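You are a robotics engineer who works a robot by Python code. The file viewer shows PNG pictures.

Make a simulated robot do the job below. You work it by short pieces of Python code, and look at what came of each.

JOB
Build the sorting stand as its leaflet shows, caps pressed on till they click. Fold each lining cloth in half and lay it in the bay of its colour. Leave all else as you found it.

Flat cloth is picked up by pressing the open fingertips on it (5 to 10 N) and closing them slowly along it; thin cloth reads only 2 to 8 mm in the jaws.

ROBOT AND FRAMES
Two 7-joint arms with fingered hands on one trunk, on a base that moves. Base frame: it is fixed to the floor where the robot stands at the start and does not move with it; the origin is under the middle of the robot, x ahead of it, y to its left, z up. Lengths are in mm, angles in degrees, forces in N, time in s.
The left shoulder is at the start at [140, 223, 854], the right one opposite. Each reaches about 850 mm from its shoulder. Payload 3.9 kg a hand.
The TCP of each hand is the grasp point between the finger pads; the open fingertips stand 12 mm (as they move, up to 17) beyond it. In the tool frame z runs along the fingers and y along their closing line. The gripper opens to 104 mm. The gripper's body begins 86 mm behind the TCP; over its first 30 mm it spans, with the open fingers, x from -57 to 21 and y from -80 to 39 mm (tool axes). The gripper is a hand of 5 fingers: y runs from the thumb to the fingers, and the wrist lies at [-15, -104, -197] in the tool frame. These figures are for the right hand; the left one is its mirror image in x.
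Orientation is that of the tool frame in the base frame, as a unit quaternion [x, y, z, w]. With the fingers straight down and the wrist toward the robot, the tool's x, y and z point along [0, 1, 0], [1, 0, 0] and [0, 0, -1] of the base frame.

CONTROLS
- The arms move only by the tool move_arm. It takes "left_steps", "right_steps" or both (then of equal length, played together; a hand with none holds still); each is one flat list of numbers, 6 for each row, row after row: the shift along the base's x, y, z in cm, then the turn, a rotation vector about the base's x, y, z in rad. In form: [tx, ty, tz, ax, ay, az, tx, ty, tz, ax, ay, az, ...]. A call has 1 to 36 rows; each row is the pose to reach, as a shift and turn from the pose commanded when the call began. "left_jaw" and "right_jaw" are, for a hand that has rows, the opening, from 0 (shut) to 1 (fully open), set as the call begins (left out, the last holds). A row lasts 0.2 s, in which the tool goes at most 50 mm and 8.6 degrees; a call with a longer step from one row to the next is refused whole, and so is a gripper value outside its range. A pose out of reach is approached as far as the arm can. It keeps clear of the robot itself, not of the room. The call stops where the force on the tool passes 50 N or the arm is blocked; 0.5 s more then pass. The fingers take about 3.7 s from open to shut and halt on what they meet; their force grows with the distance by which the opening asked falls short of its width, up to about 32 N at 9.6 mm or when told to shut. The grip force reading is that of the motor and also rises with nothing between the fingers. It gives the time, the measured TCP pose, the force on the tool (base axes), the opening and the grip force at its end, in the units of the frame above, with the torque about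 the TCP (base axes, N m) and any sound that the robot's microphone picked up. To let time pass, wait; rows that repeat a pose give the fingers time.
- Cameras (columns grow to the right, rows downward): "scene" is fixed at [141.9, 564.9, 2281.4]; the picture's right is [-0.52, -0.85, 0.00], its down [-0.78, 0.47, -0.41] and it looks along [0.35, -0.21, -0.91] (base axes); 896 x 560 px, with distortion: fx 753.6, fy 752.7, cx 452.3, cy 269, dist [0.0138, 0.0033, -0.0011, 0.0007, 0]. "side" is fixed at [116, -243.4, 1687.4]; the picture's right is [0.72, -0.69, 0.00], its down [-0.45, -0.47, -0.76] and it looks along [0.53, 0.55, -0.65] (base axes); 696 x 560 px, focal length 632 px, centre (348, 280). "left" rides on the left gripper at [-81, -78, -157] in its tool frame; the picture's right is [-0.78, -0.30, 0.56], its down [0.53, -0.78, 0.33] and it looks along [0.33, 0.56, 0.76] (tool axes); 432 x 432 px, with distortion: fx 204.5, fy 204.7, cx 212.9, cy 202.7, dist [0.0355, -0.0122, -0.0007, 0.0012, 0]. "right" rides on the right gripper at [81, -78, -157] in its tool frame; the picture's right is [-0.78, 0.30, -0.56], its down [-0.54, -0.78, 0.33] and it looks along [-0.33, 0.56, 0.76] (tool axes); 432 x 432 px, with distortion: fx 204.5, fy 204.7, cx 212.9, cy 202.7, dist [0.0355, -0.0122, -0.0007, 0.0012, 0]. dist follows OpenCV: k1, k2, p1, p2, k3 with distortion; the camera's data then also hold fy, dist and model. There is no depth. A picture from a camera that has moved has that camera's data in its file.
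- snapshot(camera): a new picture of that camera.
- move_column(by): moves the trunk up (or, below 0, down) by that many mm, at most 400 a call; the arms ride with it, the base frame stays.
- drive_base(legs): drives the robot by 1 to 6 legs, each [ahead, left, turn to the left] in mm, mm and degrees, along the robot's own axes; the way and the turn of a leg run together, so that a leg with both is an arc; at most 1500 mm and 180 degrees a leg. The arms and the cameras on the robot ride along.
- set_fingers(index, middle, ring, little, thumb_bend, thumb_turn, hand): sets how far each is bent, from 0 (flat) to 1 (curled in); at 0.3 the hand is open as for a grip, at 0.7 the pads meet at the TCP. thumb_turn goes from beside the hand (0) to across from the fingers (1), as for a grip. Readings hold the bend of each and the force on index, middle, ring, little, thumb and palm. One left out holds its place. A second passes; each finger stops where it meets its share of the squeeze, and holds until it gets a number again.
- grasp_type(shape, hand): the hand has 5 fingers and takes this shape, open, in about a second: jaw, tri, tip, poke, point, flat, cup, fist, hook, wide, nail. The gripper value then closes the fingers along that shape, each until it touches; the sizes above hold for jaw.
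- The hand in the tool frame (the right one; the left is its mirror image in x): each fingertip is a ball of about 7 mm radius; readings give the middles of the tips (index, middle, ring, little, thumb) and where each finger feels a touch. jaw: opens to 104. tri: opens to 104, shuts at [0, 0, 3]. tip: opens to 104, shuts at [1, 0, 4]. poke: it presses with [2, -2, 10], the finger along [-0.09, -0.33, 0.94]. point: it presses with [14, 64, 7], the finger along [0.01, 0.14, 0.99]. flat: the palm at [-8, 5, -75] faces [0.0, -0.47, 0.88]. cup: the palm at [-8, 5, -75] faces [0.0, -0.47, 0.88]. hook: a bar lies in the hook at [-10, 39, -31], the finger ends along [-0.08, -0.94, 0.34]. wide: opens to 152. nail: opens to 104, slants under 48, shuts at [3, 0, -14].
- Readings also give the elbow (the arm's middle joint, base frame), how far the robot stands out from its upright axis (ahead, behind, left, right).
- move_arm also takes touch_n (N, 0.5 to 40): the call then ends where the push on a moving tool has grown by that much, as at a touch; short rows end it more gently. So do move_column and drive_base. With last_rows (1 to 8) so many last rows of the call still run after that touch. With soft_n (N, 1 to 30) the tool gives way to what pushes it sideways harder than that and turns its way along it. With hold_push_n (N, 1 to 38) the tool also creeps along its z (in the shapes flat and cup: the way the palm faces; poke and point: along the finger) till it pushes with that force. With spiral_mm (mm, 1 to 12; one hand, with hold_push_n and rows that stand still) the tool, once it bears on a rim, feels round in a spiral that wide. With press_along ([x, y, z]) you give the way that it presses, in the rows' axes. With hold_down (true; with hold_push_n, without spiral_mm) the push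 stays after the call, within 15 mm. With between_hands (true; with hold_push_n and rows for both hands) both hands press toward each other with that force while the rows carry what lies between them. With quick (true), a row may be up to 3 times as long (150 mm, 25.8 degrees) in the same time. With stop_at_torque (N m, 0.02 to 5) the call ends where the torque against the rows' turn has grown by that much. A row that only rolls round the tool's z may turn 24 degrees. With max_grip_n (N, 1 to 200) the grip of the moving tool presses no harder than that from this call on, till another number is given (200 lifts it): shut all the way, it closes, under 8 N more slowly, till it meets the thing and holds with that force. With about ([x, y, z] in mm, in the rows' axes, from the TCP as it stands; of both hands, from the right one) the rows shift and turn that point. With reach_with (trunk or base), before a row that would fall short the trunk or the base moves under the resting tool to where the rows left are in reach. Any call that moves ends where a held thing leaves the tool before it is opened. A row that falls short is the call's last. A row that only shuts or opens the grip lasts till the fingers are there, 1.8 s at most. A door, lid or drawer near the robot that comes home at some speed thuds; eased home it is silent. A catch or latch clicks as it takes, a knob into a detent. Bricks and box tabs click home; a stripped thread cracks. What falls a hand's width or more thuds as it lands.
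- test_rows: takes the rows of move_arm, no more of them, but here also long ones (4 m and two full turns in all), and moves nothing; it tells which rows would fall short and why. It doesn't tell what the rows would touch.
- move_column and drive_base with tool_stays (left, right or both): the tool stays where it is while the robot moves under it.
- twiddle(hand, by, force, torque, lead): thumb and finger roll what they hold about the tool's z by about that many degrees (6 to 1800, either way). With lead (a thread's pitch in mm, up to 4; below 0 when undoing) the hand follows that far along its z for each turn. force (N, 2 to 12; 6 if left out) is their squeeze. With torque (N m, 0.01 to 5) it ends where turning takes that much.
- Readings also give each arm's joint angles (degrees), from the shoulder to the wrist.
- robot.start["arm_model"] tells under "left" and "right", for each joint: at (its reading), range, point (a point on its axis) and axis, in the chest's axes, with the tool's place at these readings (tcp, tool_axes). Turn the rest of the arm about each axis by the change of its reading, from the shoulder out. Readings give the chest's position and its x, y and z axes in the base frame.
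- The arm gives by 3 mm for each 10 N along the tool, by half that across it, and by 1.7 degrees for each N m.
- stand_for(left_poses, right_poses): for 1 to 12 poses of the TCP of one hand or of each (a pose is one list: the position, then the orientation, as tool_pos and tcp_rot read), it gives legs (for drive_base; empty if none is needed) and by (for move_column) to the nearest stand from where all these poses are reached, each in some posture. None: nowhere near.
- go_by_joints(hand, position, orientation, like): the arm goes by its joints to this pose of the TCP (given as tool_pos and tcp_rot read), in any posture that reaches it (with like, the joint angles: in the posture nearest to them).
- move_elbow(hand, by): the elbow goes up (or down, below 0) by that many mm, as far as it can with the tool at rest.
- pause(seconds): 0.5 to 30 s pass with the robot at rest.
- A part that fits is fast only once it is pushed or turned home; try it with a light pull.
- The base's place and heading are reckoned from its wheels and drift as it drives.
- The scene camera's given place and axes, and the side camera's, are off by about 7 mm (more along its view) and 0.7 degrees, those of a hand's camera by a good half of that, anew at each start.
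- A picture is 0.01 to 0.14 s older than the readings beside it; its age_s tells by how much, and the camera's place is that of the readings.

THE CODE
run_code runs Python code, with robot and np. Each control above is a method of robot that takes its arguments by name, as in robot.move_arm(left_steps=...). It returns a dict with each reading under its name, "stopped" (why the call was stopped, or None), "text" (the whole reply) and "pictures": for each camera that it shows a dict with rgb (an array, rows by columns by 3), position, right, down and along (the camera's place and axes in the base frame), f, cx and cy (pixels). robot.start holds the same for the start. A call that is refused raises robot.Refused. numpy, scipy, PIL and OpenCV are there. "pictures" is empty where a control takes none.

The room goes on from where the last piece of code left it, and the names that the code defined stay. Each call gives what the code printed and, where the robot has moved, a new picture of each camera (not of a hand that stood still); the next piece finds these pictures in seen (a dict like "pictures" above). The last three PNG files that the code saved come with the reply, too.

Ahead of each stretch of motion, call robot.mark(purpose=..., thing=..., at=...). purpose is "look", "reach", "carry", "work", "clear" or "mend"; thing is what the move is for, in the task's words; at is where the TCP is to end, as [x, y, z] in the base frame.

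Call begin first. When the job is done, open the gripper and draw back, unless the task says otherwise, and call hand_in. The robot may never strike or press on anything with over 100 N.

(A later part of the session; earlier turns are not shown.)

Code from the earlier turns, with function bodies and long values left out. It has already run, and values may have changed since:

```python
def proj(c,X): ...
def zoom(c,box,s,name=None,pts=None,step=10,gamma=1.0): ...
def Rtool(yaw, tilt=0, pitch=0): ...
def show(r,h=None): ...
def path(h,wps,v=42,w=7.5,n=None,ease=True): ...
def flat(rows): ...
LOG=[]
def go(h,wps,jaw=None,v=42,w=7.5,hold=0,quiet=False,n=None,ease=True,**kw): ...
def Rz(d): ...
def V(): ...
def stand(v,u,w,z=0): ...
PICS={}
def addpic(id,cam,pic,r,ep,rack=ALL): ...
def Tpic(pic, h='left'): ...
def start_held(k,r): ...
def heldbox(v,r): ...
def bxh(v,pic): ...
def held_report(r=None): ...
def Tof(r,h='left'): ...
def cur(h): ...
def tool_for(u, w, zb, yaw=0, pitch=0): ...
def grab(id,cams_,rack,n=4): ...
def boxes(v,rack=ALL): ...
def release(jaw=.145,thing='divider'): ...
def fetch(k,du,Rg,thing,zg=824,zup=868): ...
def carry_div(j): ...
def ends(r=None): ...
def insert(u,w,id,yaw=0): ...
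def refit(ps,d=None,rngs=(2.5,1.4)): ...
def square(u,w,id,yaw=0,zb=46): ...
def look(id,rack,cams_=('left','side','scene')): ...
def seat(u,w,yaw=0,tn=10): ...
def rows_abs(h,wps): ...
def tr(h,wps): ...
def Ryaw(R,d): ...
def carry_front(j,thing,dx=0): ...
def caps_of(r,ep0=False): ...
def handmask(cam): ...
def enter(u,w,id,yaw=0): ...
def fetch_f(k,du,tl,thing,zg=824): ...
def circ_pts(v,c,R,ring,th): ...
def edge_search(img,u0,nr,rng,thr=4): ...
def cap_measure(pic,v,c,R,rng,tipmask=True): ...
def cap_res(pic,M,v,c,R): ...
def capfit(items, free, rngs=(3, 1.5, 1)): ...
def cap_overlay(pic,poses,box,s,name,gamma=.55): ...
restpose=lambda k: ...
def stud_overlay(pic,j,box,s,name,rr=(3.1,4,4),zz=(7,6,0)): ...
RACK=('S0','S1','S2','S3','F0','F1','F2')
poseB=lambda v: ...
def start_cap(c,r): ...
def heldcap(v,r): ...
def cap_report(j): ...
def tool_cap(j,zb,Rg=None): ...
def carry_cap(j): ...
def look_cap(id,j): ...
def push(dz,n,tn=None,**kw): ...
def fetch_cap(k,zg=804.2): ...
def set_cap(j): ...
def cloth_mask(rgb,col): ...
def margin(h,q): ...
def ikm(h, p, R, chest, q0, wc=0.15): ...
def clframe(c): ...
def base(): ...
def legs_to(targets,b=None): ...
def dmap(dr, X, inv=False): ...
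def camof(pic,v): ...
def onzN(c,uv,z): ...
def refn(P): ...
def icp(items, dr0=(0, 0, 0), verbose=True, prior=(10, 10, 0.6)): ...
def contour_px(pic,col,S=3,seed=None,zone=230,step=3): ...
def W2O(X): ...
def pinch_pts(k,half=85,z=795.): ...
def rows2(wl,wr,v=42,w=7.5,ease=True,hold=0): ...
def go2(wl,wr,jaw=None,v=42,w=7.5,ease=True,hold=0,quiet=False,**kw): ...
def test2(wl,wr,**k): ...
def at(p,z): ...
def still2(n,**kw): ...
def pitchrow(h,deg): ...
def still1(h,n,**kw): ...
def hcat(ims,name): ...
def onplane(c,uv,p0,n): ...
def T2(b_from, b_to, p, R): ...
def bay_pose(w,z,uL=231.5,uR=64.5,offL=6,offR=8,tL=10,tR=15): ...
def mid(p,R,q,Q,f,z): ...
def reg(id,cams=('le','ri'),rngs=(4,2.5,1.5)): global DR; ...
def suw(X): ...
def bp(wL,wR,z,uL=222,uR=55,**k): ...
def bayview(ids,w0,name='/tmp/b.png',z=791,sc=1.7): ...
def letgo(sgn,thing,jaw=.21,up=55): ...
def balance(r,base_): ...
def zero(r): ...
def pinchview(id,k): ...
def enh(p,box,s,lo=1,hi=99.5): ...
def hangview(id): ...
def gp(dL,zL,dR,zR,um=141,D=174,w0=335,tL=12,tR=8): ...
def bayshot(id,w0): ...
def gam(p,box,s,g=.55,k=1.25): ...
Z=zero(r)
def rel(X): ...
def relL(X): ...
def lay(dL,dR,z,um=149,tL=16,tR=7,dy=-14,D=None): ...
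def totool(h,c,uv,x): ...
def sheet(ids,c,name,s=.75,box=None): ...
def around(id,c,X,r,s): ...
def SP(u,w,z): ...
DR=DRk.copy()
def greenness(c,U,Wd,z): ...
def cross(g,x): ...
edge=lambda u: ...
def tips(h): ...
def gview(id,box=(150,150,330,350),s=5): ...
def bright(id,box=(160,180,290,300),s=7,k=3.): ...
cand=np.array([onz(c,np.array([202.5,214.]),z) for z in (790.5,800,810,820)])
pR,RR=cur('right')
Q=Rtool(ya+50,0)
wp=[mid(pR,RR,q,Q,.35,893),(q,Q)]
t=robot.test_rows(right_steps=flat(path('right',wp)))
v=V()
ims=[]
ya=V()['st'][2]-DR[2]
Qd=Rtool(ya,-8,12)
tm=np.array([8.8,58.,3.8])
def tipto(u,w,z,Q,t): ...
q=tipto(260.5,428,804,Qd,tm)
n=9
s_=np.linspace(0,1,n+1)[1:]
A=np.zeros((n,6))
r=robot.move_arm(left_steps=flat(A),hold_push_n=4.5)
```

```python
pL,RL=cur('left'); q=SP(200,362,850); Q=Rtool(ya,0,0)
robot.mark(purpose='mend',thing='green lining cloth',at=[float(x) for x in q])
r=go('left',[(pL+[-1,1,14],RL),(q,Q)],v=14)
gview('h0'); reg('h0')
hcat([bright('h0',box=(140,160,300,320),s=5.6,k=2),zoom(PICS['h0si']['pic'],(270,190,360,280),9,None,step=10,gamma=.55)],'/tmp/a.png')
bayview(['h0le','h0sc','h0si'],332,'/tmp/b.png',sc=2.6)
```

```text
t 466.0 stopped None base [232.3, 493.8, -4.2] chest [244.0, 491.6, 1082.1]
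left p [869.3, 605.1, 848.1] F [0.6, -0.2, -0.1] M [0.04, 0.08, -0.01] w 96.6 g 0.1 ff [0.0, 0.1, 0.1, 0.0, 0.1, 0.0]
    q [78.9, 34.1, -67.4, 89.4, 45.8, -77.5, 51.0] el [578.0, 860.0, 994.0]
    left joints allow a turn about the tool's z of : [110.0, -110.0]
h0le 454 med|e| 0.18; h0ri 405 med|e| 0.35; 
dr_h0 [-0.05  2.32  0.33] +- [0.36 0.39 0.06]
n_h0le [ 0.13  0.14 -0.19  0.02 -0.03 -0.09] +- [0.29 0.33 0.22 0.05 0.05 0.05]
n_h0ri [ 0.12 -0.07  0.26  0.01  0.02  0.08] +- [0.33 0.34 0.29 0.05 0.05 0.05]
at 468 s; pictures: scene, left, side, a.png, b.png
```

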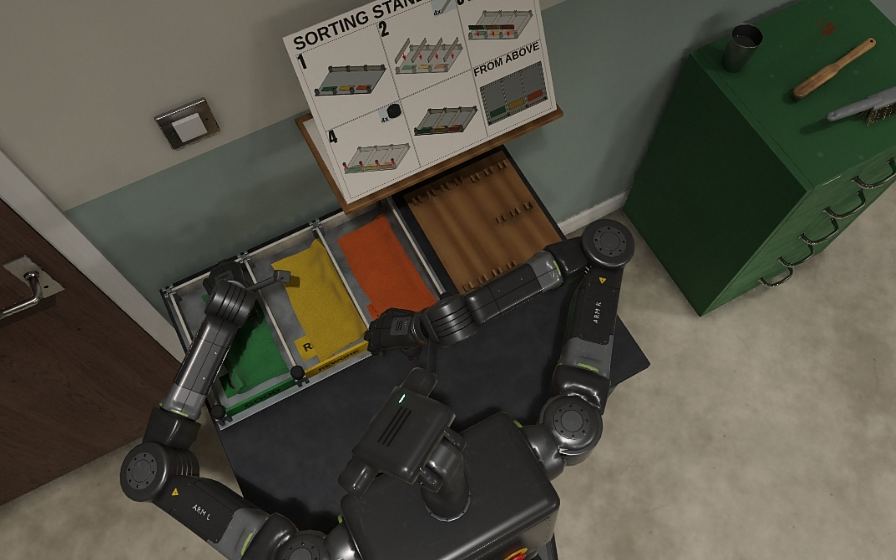

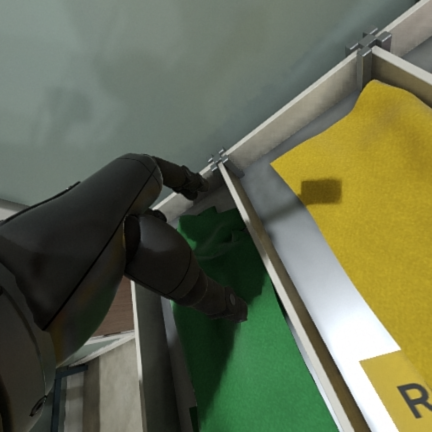

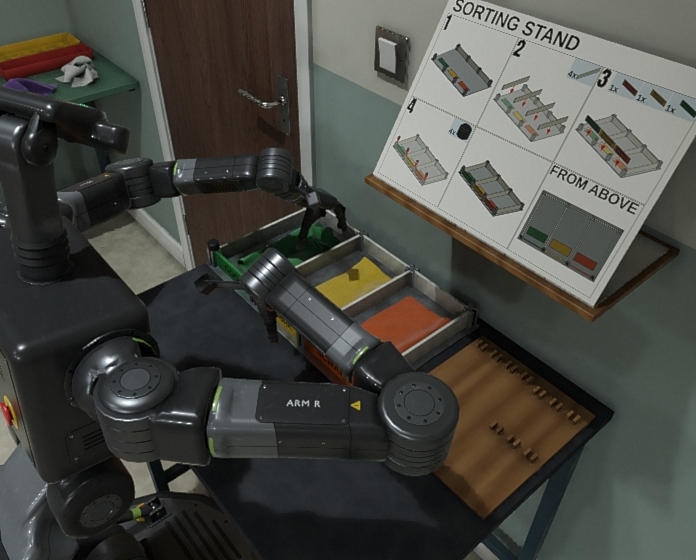

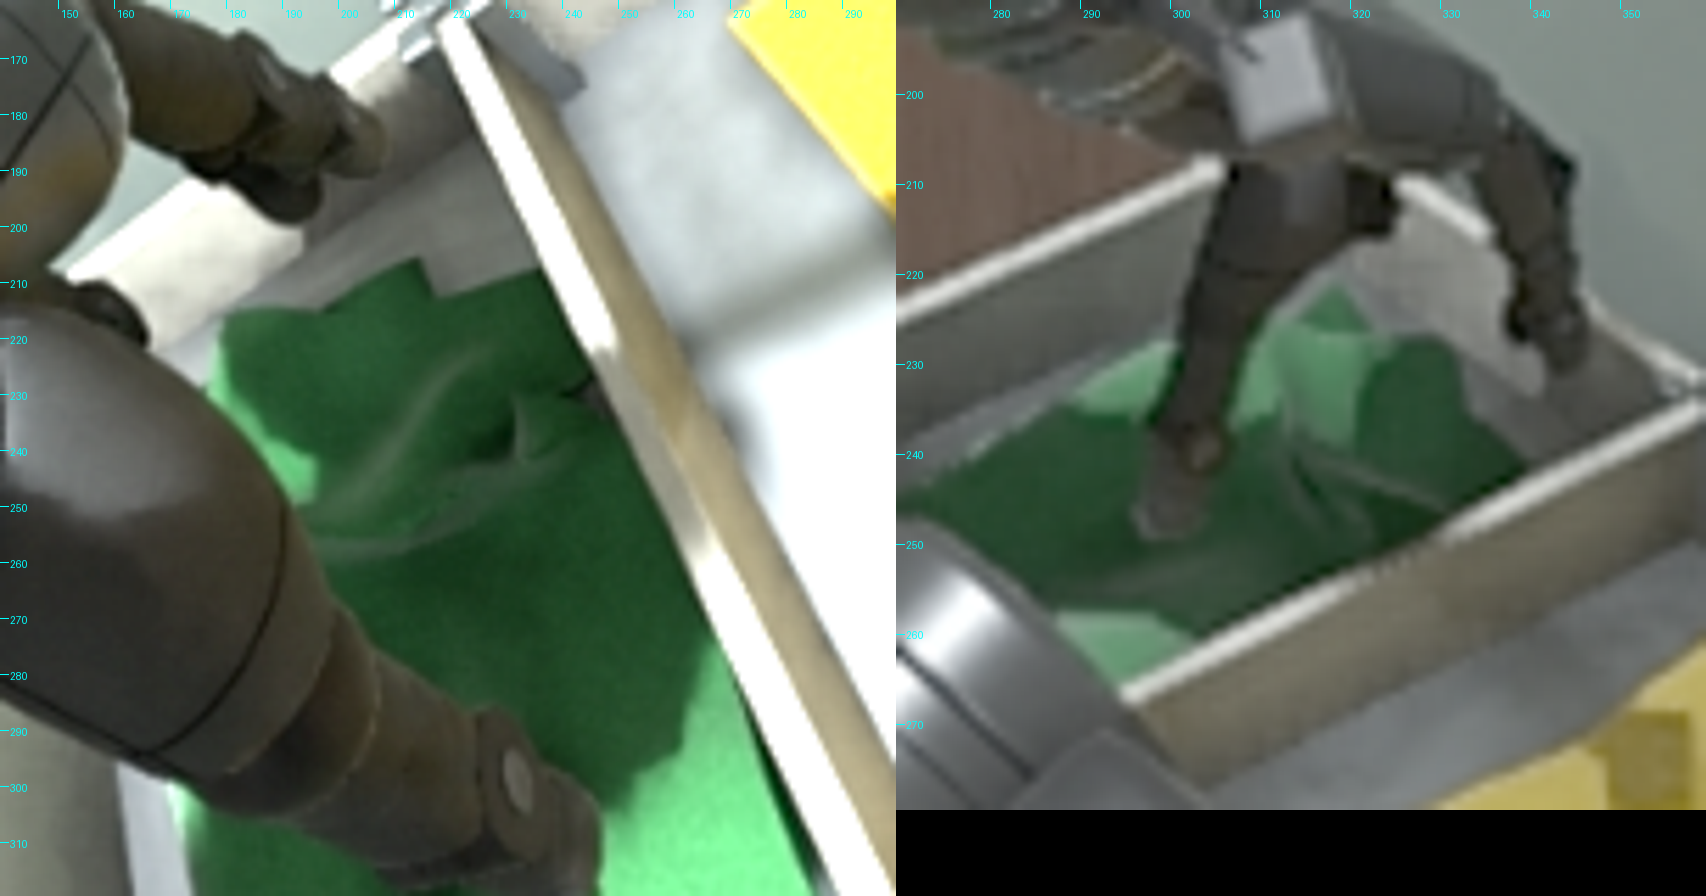

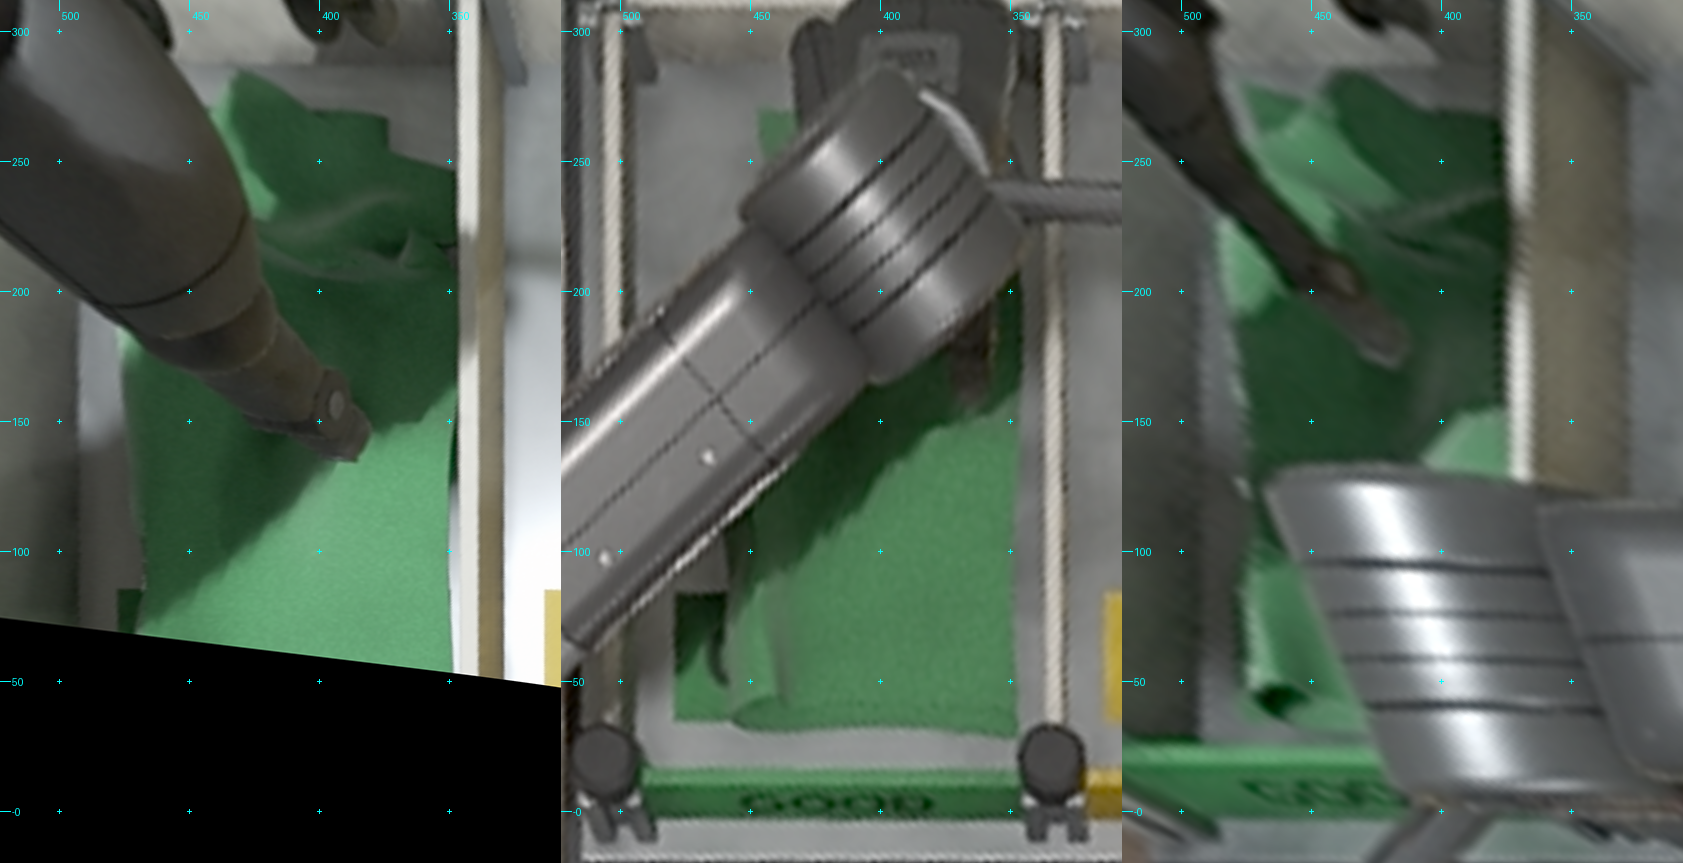

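```python
Qs=Rtool(ya-9,-2,1.2); ti=np.array([-7.6,24.6,4.2])
q=tipto(233.5,349,801,Qs,ti); print(suw(dmap(DR,q)))
robot.mark(purpose='mend',thing='green lining cloth',at=[float(x) for x in q])
r=go('left',[(at(q,835)+[0,3,0],Qs),(q,Qs)],jaw=.335,n=11); Z['left']=zero(r)['left']; print(tips('left').round(1))
r=still1('left',5,hold_push_n=9); balance(r,Z); print(tips('left').round(1))
gview('h1')
hcat([bright('h1',box=(140,160,300,320),s=5.6,k=2.5),zoom(PICS['h1si']['pic'],(270,190,360,280),9,None,step=10,gamma=.55)],'/tmp/a.png')
```

```text
[210.51 360.5  805.45]
t 470.1 stopped None base [232.3, 493.8, -4.2] chest [243.9, 491.8, 1082.9]
left p [880.4, 602.6, 805.3] F [0.2, -0.3, 0.0] M [0.05, 0.03, -0.01] w 35.5 g 0.0 ff [0.1, 0.1, 0.0, 0.1, 0.0, 0.0]
    q [75.3, 34.3, -68.1, 83.4, 50.5, -65.9, 39.1] el [572.0, 861.0, 979.0]
    left joints allow a turn about the tool's z of : [90.0, -110.0]
[[234.2 347.7 801.5]
 [235.9 365.9 800.2]
 [209.7 387.6 859.9]
 [208.6 399.2 865.4]
 [186.4 365.2 802.8]]
t 471.5 stopped None base [232.3, 493.8, -4.2] chest [242.3, 491.7, 1083.1]
left p [880.5, 601.7, 798.4] F [-0.2, 1.2, 10.3] M [0.07, 0.1, -0.02] w 35.7 g 0.1 ff [0.0, 0.0, 0.0, 0.0, 0.1, 0.0]
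    q [74.4, 34.0, -68.1, 82.8, 49.6, -64.9, 39.2] el [571.0, 860.0, 974.0]
    left_mean force : [0.24, 0.28, 4.95]
    right_mean force : [-0.03, 0.03, -0.09]
    left joints allow a turn about the tool's z of : [80.0, -110.0]
left push 10.3 centre of push along tool y -6.2 tips [[-9.3, 24.1, 3.7], [7.5, 23.1, 2.6], [24.7, -6.5, -55.4], [35.7, -9.6, -61.3], [0.3, -26.7, 3.1]]
right push 0.1 centre of push along tool y -67.8 tips [[5.9, 30.1, 4.0], [-11.2, 30.7, 4.6], [-27.6, 30.5, 0.1], [-43.0, 33.1, -12.1], [0.2, -30.7, 3.3]]
[[233.4 346.3 794.8]
 [235.1 363.1 795.3]
 [209.7 386.8 852.9]
 [208.5 398.4 858.4]
 [184.8 364.  795.6]]
at 472 s; pictures: scene, left, side, a.png
```

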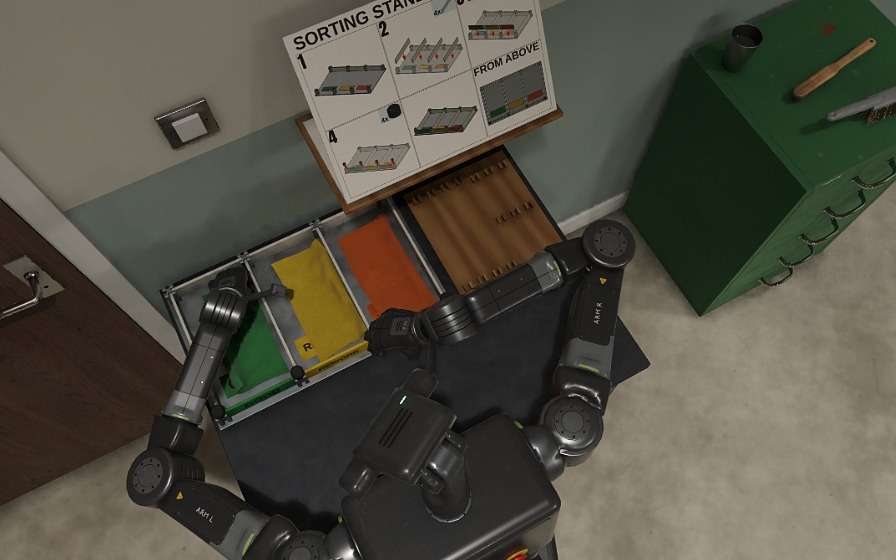

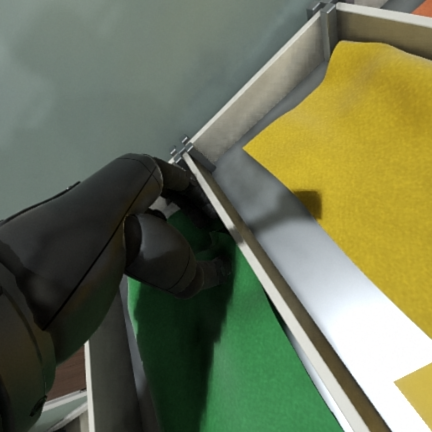

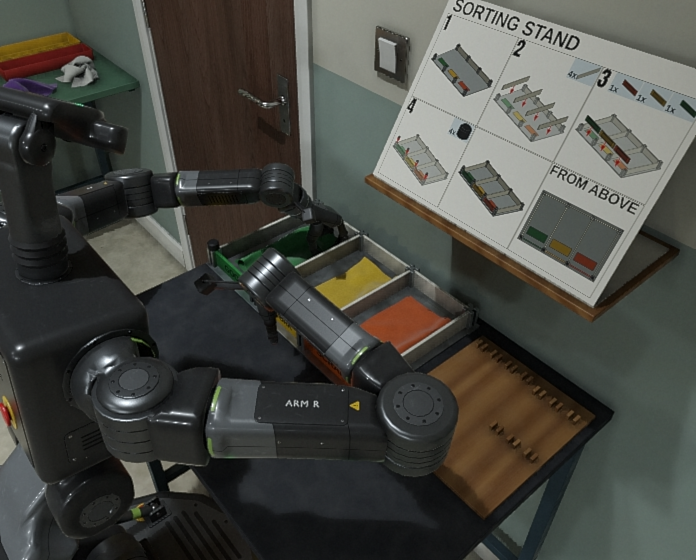

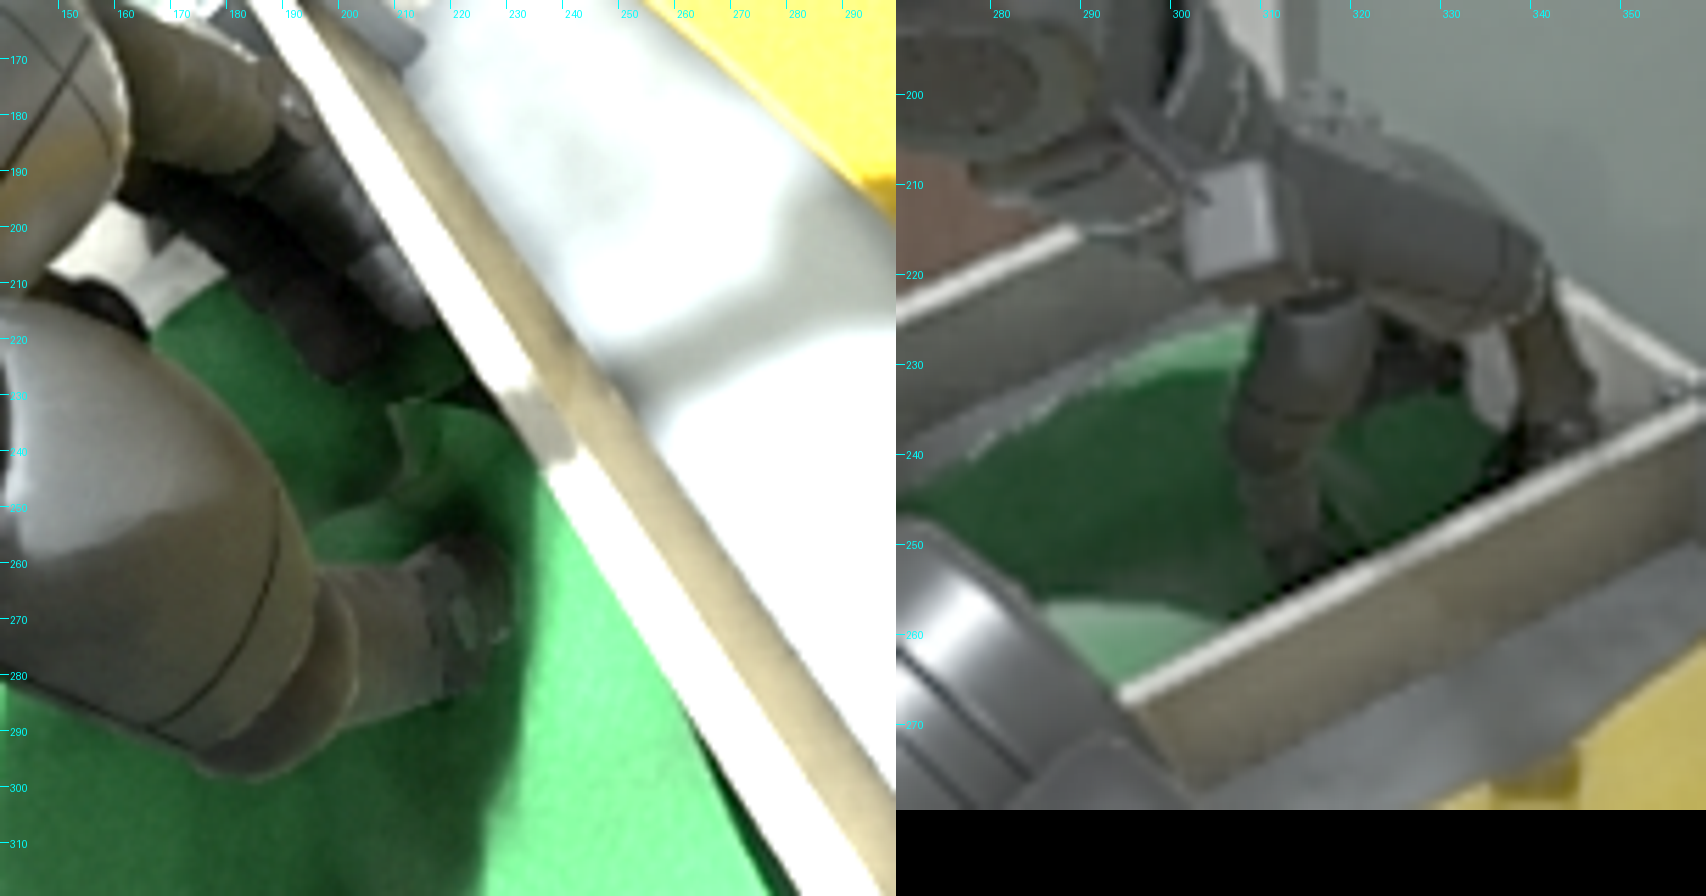

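```python
n=9; A=np.tile(pitchrow('left',.4),(n,1)); A[:,:3]=np.outer(np.minimum(np.arange(1,n+1)/7,1),Rz(ya)@[.8,.6,0])
r=robot.move_arm(left_steps=flat(A),left_jaw=.72,hold_push_n=10); LOG.append(r); show(r,'left'); balance(r,Z); print(tips('left').round(1))
gview('h2')
hcat([bright('h2',box=(140,160,300,320),s=5.6,k=2.5),zoom(PICS['h2si']['pic'],(270,190,360,280),9,None,step=10,gamma=.55)],'/tmp/a.png')
bayview(['h2le','h2sc','h2si'],332,'/tmp/b.png',sc=2.6)
```

```text
t 473.9 stopped None base [232.3, 493.8, -4.2] chest [242.7, 491.4, 1083.0]
left p [889.5, 605.4, 798.2] F [1.5, -1.7, 9.7] M [0.06, -0.04, 0.01] w 39.8 g 1.0 ff [0.1, 0.0, 0.0, 0.1, 0.0, 0.1]
    q [74.8, 33.4, -67.8, 80.2, 51.0, -64.1, 36.9] el [573.0, 857.0, 976.0]
    left_mean force : [1.16, -1.7, 9.88]
    right_mean force : [-0.01, 0.06, -0.11]
    left joints allow a turn about the tool's z of : [80.0, -110.0]
left push 9.7 centre of push along tool y 5.2 tips [[-8.2, 27.7, 3.4], [8.6, 26.7, 3.2], [24.2, -6.2, -59.0], [36.7, -7.1, -65.1], [-0.9, -25.2, 3.3]]
right push 0.1 centre of push along tool y -148.0 tips [[5.9, 30.1, 4.0], [-11.2, 30.7, 4.6], [-27.6, 30.5, 0.1], [-43.0, 33.1, -12.1], [0.2, -30.7, 3.3]]
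[[245.8 351.1 794.8]
 [247.6 367.9 794.3]
 [218.9 390.9 856.3]
 [220.2 403.6 861.9]
 [194.8 367.  795.3]]
at 474 s; pictures: scene, left, side, a.png, b.png
```

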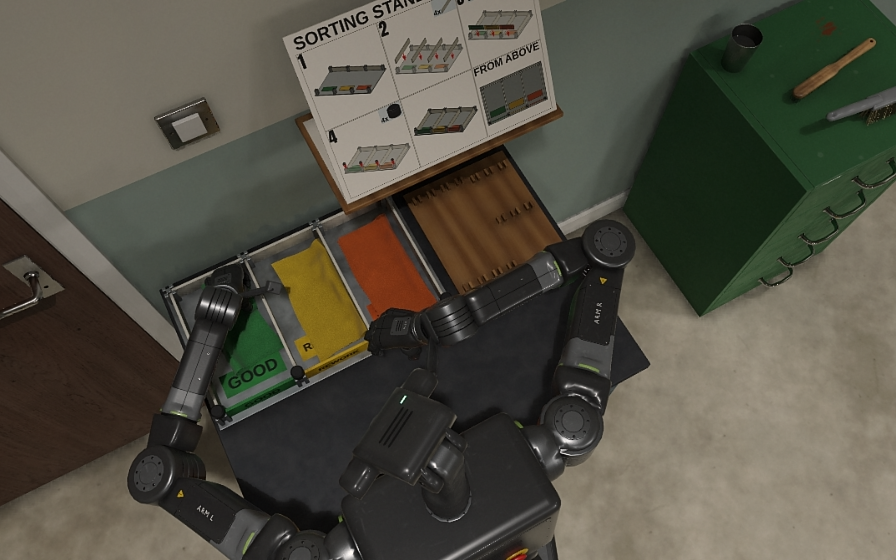

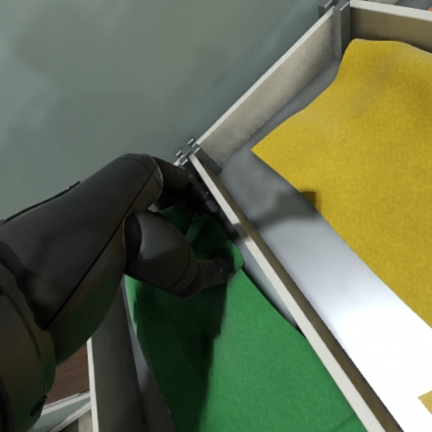

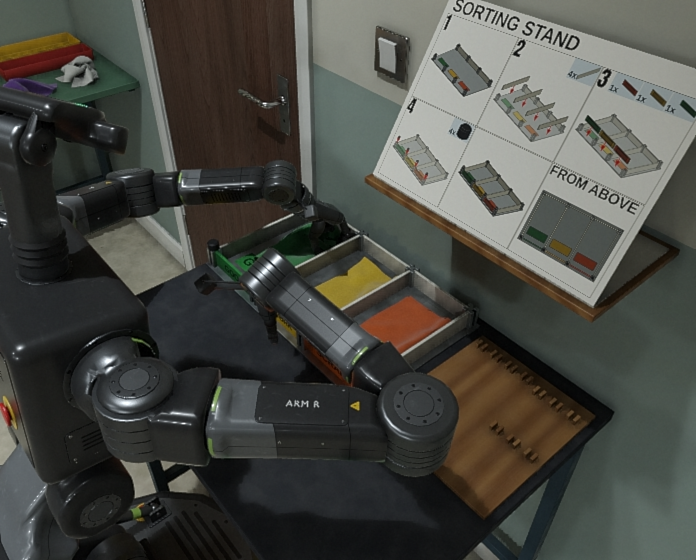

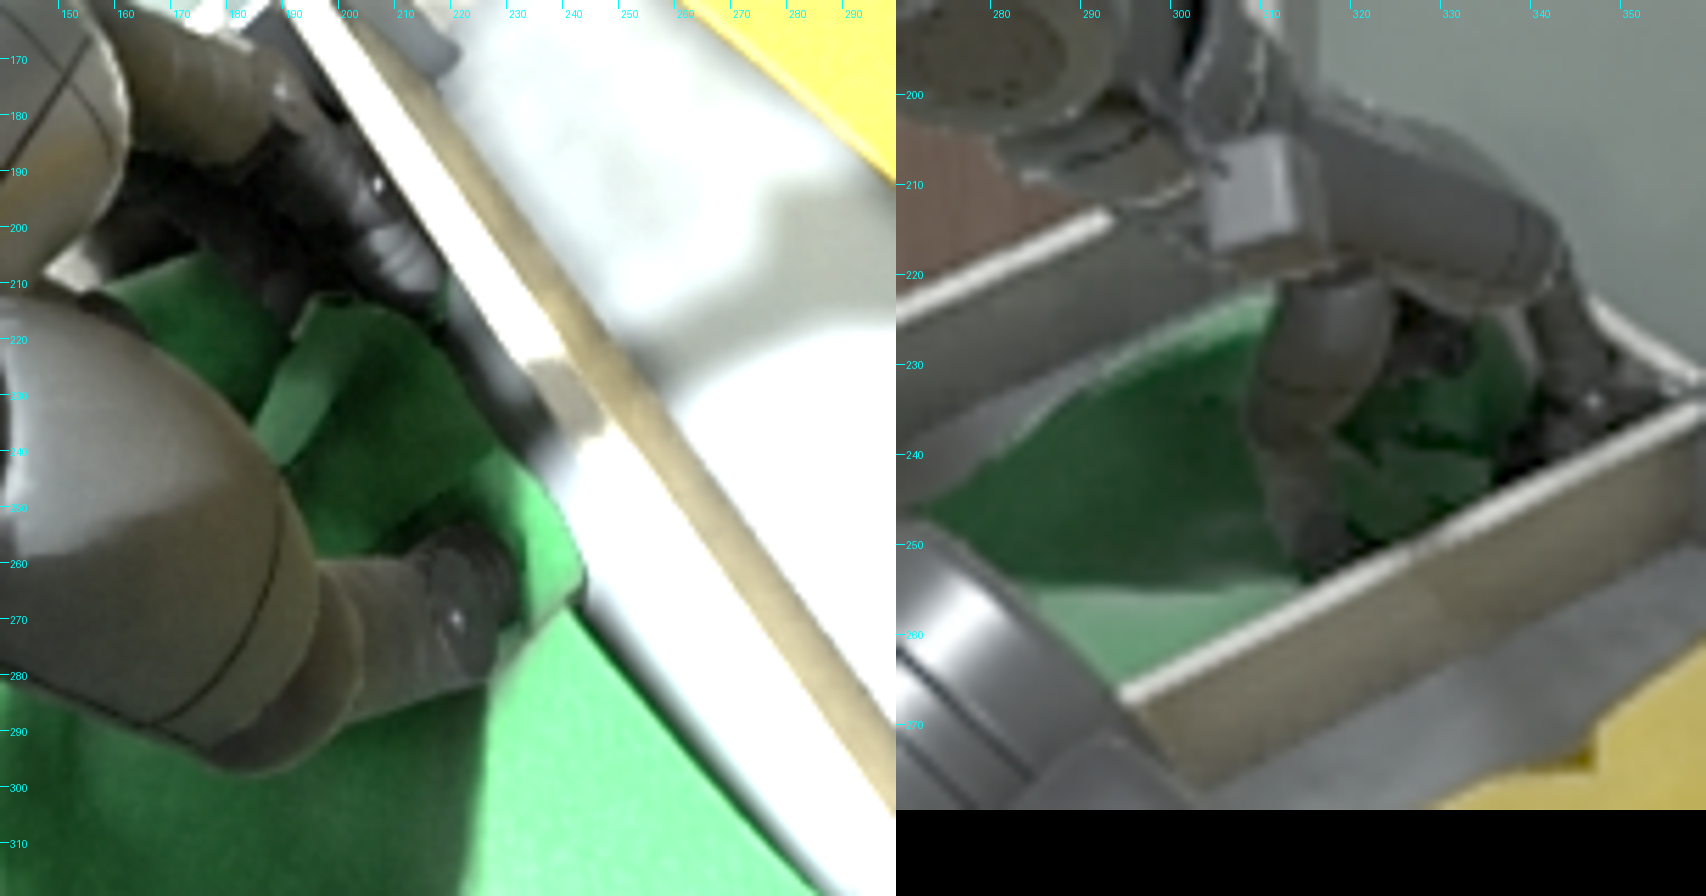

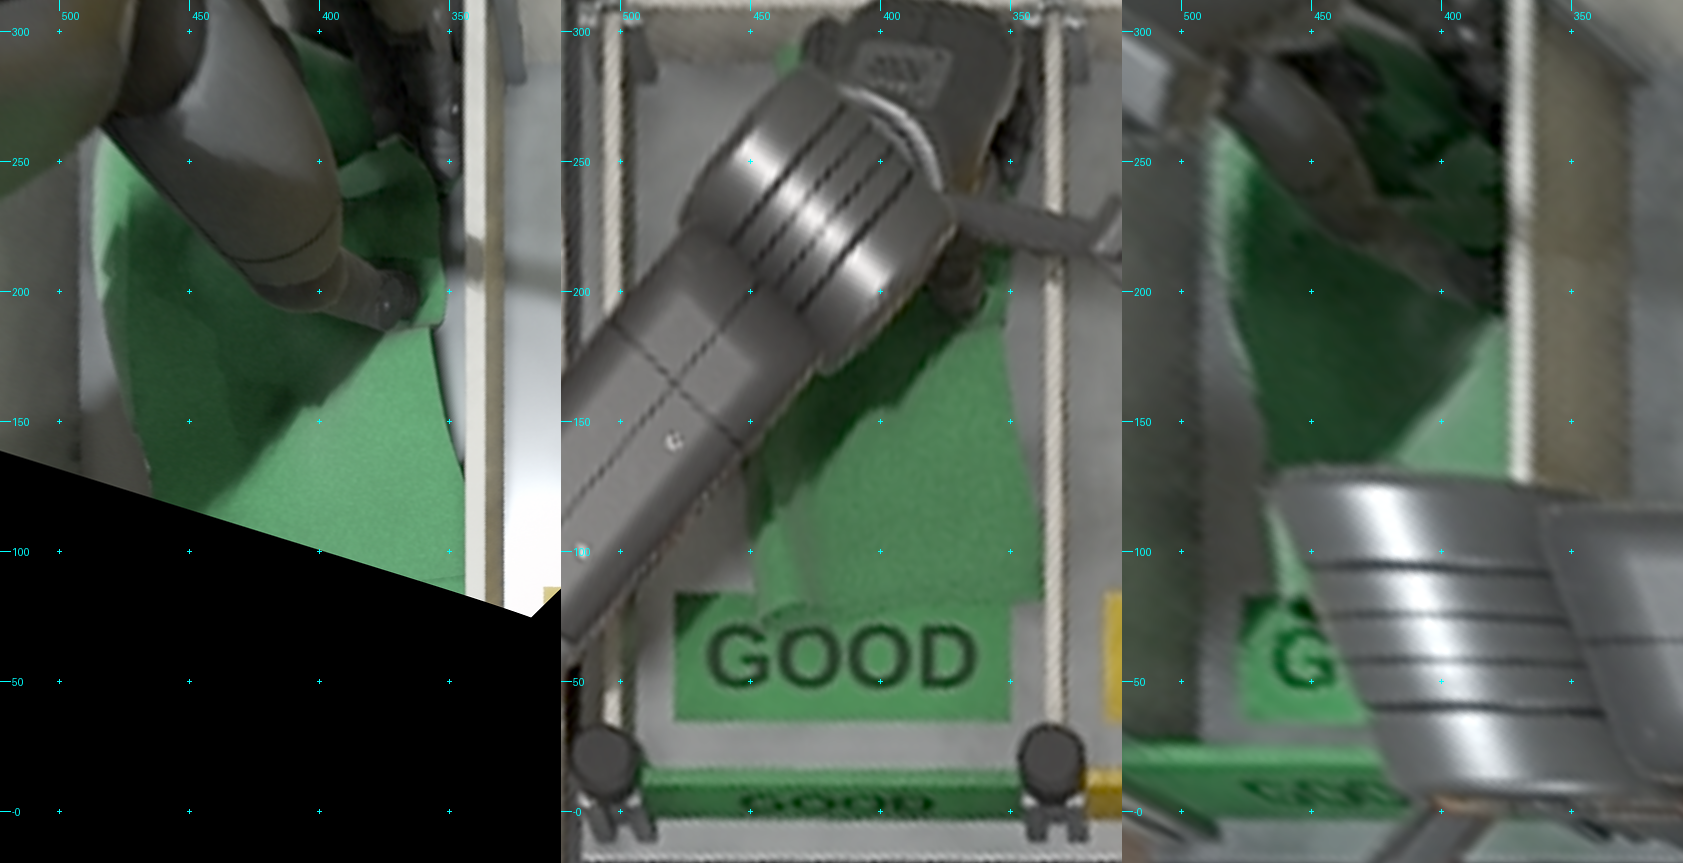

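```python
print(LOG[-1]['text'][:1500])
pL,RL=cur('left'); q=SP(175,385,880); Q=Rtool(ya-30,0,0)
robot.mark(purpose='mend',thing='green lining cloth',at=[float(x) for x in q])
r=go('left',[(pL+[0,.5,12],RL),(pL+[-4,4,45],RL),(q,Q)],v=18,jaw=.55); print(r['left_fingertips'])
gview('h3'); reg('h3')
hcat([bright('h3',box=(170,130,380,340),s=4.3,k=1.6),zoom(PICS['h3si']['pic'],(260,185,360,275),9,None,step=10,gamma=.55)],'/tmp/a.png')
bayview(['h3le','h3sc','h3si'],332,'/tmp/b.png',sc=2.6)
```

```text
time: 473.9
left_tool_pos: [889.5, 605.4, 798.2]
left_tcp_rot: [0.786, 0.618, -0.02, 0.007]
left_contact_force: [1.5, -1.7, 9.7]
left_mean force: [1.16, -1.7, 9.88]
left_moment: [0.06, -0.04, 0.01]
left_width: 39.8
left_grip_force: 1.0
left_shape: tri
left_bend: [0.54, 0.55, 0.98, 0.99, 0.56, 1.0]
left_finger forces: [0.1, 0.0, 0.0, 0.1, 0.0, 0.1]
left_fingertips: [[-8.2, 27.7, 3.4], [8.6, 26.7, 3.2], [24.2, -6.2, -59.0], [36.7, -7.1, -65.1], [-0.9, -25.2, 3.3]]
left_joint angles: [74.8, 33.4, -67.8, 80.2, 51.0, -64.1, 36.9]
left_elbow: [573.0, 857.0, 976.0]
right_tool_pos: [579.7, 412.7, 900.4]
right_tcp_rot: [0.377, 0.926, 0.002, 0.002]
right_contact_force: [0.1, 0.1, -0.1]
right_mean force: [-0.01, 0.06, -0.11]
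right_moment: [0.02, 0.0, 0.01]
right_width: 44.2
right_grip_force: 0.0
right_shape: jaw
right_bend: [0.52, 0.52, 0.52, 0.52, 0.53, 1.0]
right_finger forces: [0.1, 0.0, 0.0, 0.1, 0.0, 0.0]
right_fingertips: [[5.9, 30.1, 4.0], [-11.2, 30.7, 4.6], [-27.6, 30.5, 0.1], [-43.0, 33.1, -12.1], [0.2, -30.7, 3.3]]
right_joint angles: [95.0, 46.3, -82.4, 139.1, 66.7, -68.3, 47.0]
right_elbow: [489.0, 27.0, 1070.0]
left joints allow a turn about the tool's z of: [80.0, -110.0]
trunk travel left (down, up): [-200.0, 192.0]
robot x, y, heading: [232.3, 493.8, -4.2]
stands out: [710.0, 420.0, 470.0, 510.0]
chest position: [242.7, 491.4, 1083.0]
chest axes: [[0.9886, -0.0715, -0.1325], [0.0722, 0.9974, 0.0004], [0.1322, -0.01, 0.9912]]
t 475.8 stopped None base [232.3, 493.8, -4.2] chest [243.6, 492.1, 1082.9]
left p [844.6, 632.7, 873.4] F [0.6, -0.3, 0.2] M [0.06, 0.08, -0.03] w 56.3 g 0.1 ff [0.1, 0.0, 0.1, 0.0, 0.1, 0.0]
    q [78.3, 43.4, -62.5, 91.7, 67.5, -68.1, 13.5] el [551.1, 906.0, 1004.0]
    left joints allow a turn about the tool's z of : [100.0, -160.0]
[[-8.1, 35.8, 4.3], [8.1, 35.9, 4.0], [24.7, -6.7, -54.8], [36.1, -8.0, -62.0], [-0.4, -35.3, 3.0]]
h3le 470 med|e| 0.17; h3ri 432 med|e| 0.40; 
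dr_h3 [-0.51  2.07  0.34] +- [0.37 0.39 0.06]
n_h3le [ 0.14 -0.17 -0.55  0.07 -0.06 -0.12] +- [0.3  0.33 0.23 0.05 0.06 0.05]
n_h3ri [ 0.19 -0.22  0.34 -0.02  0.    0.06] +- [0.33 0.34 0.29 0.05 0.05 0.05]
at 476 s; pictures: scene, left, side, a.png, b.png
```

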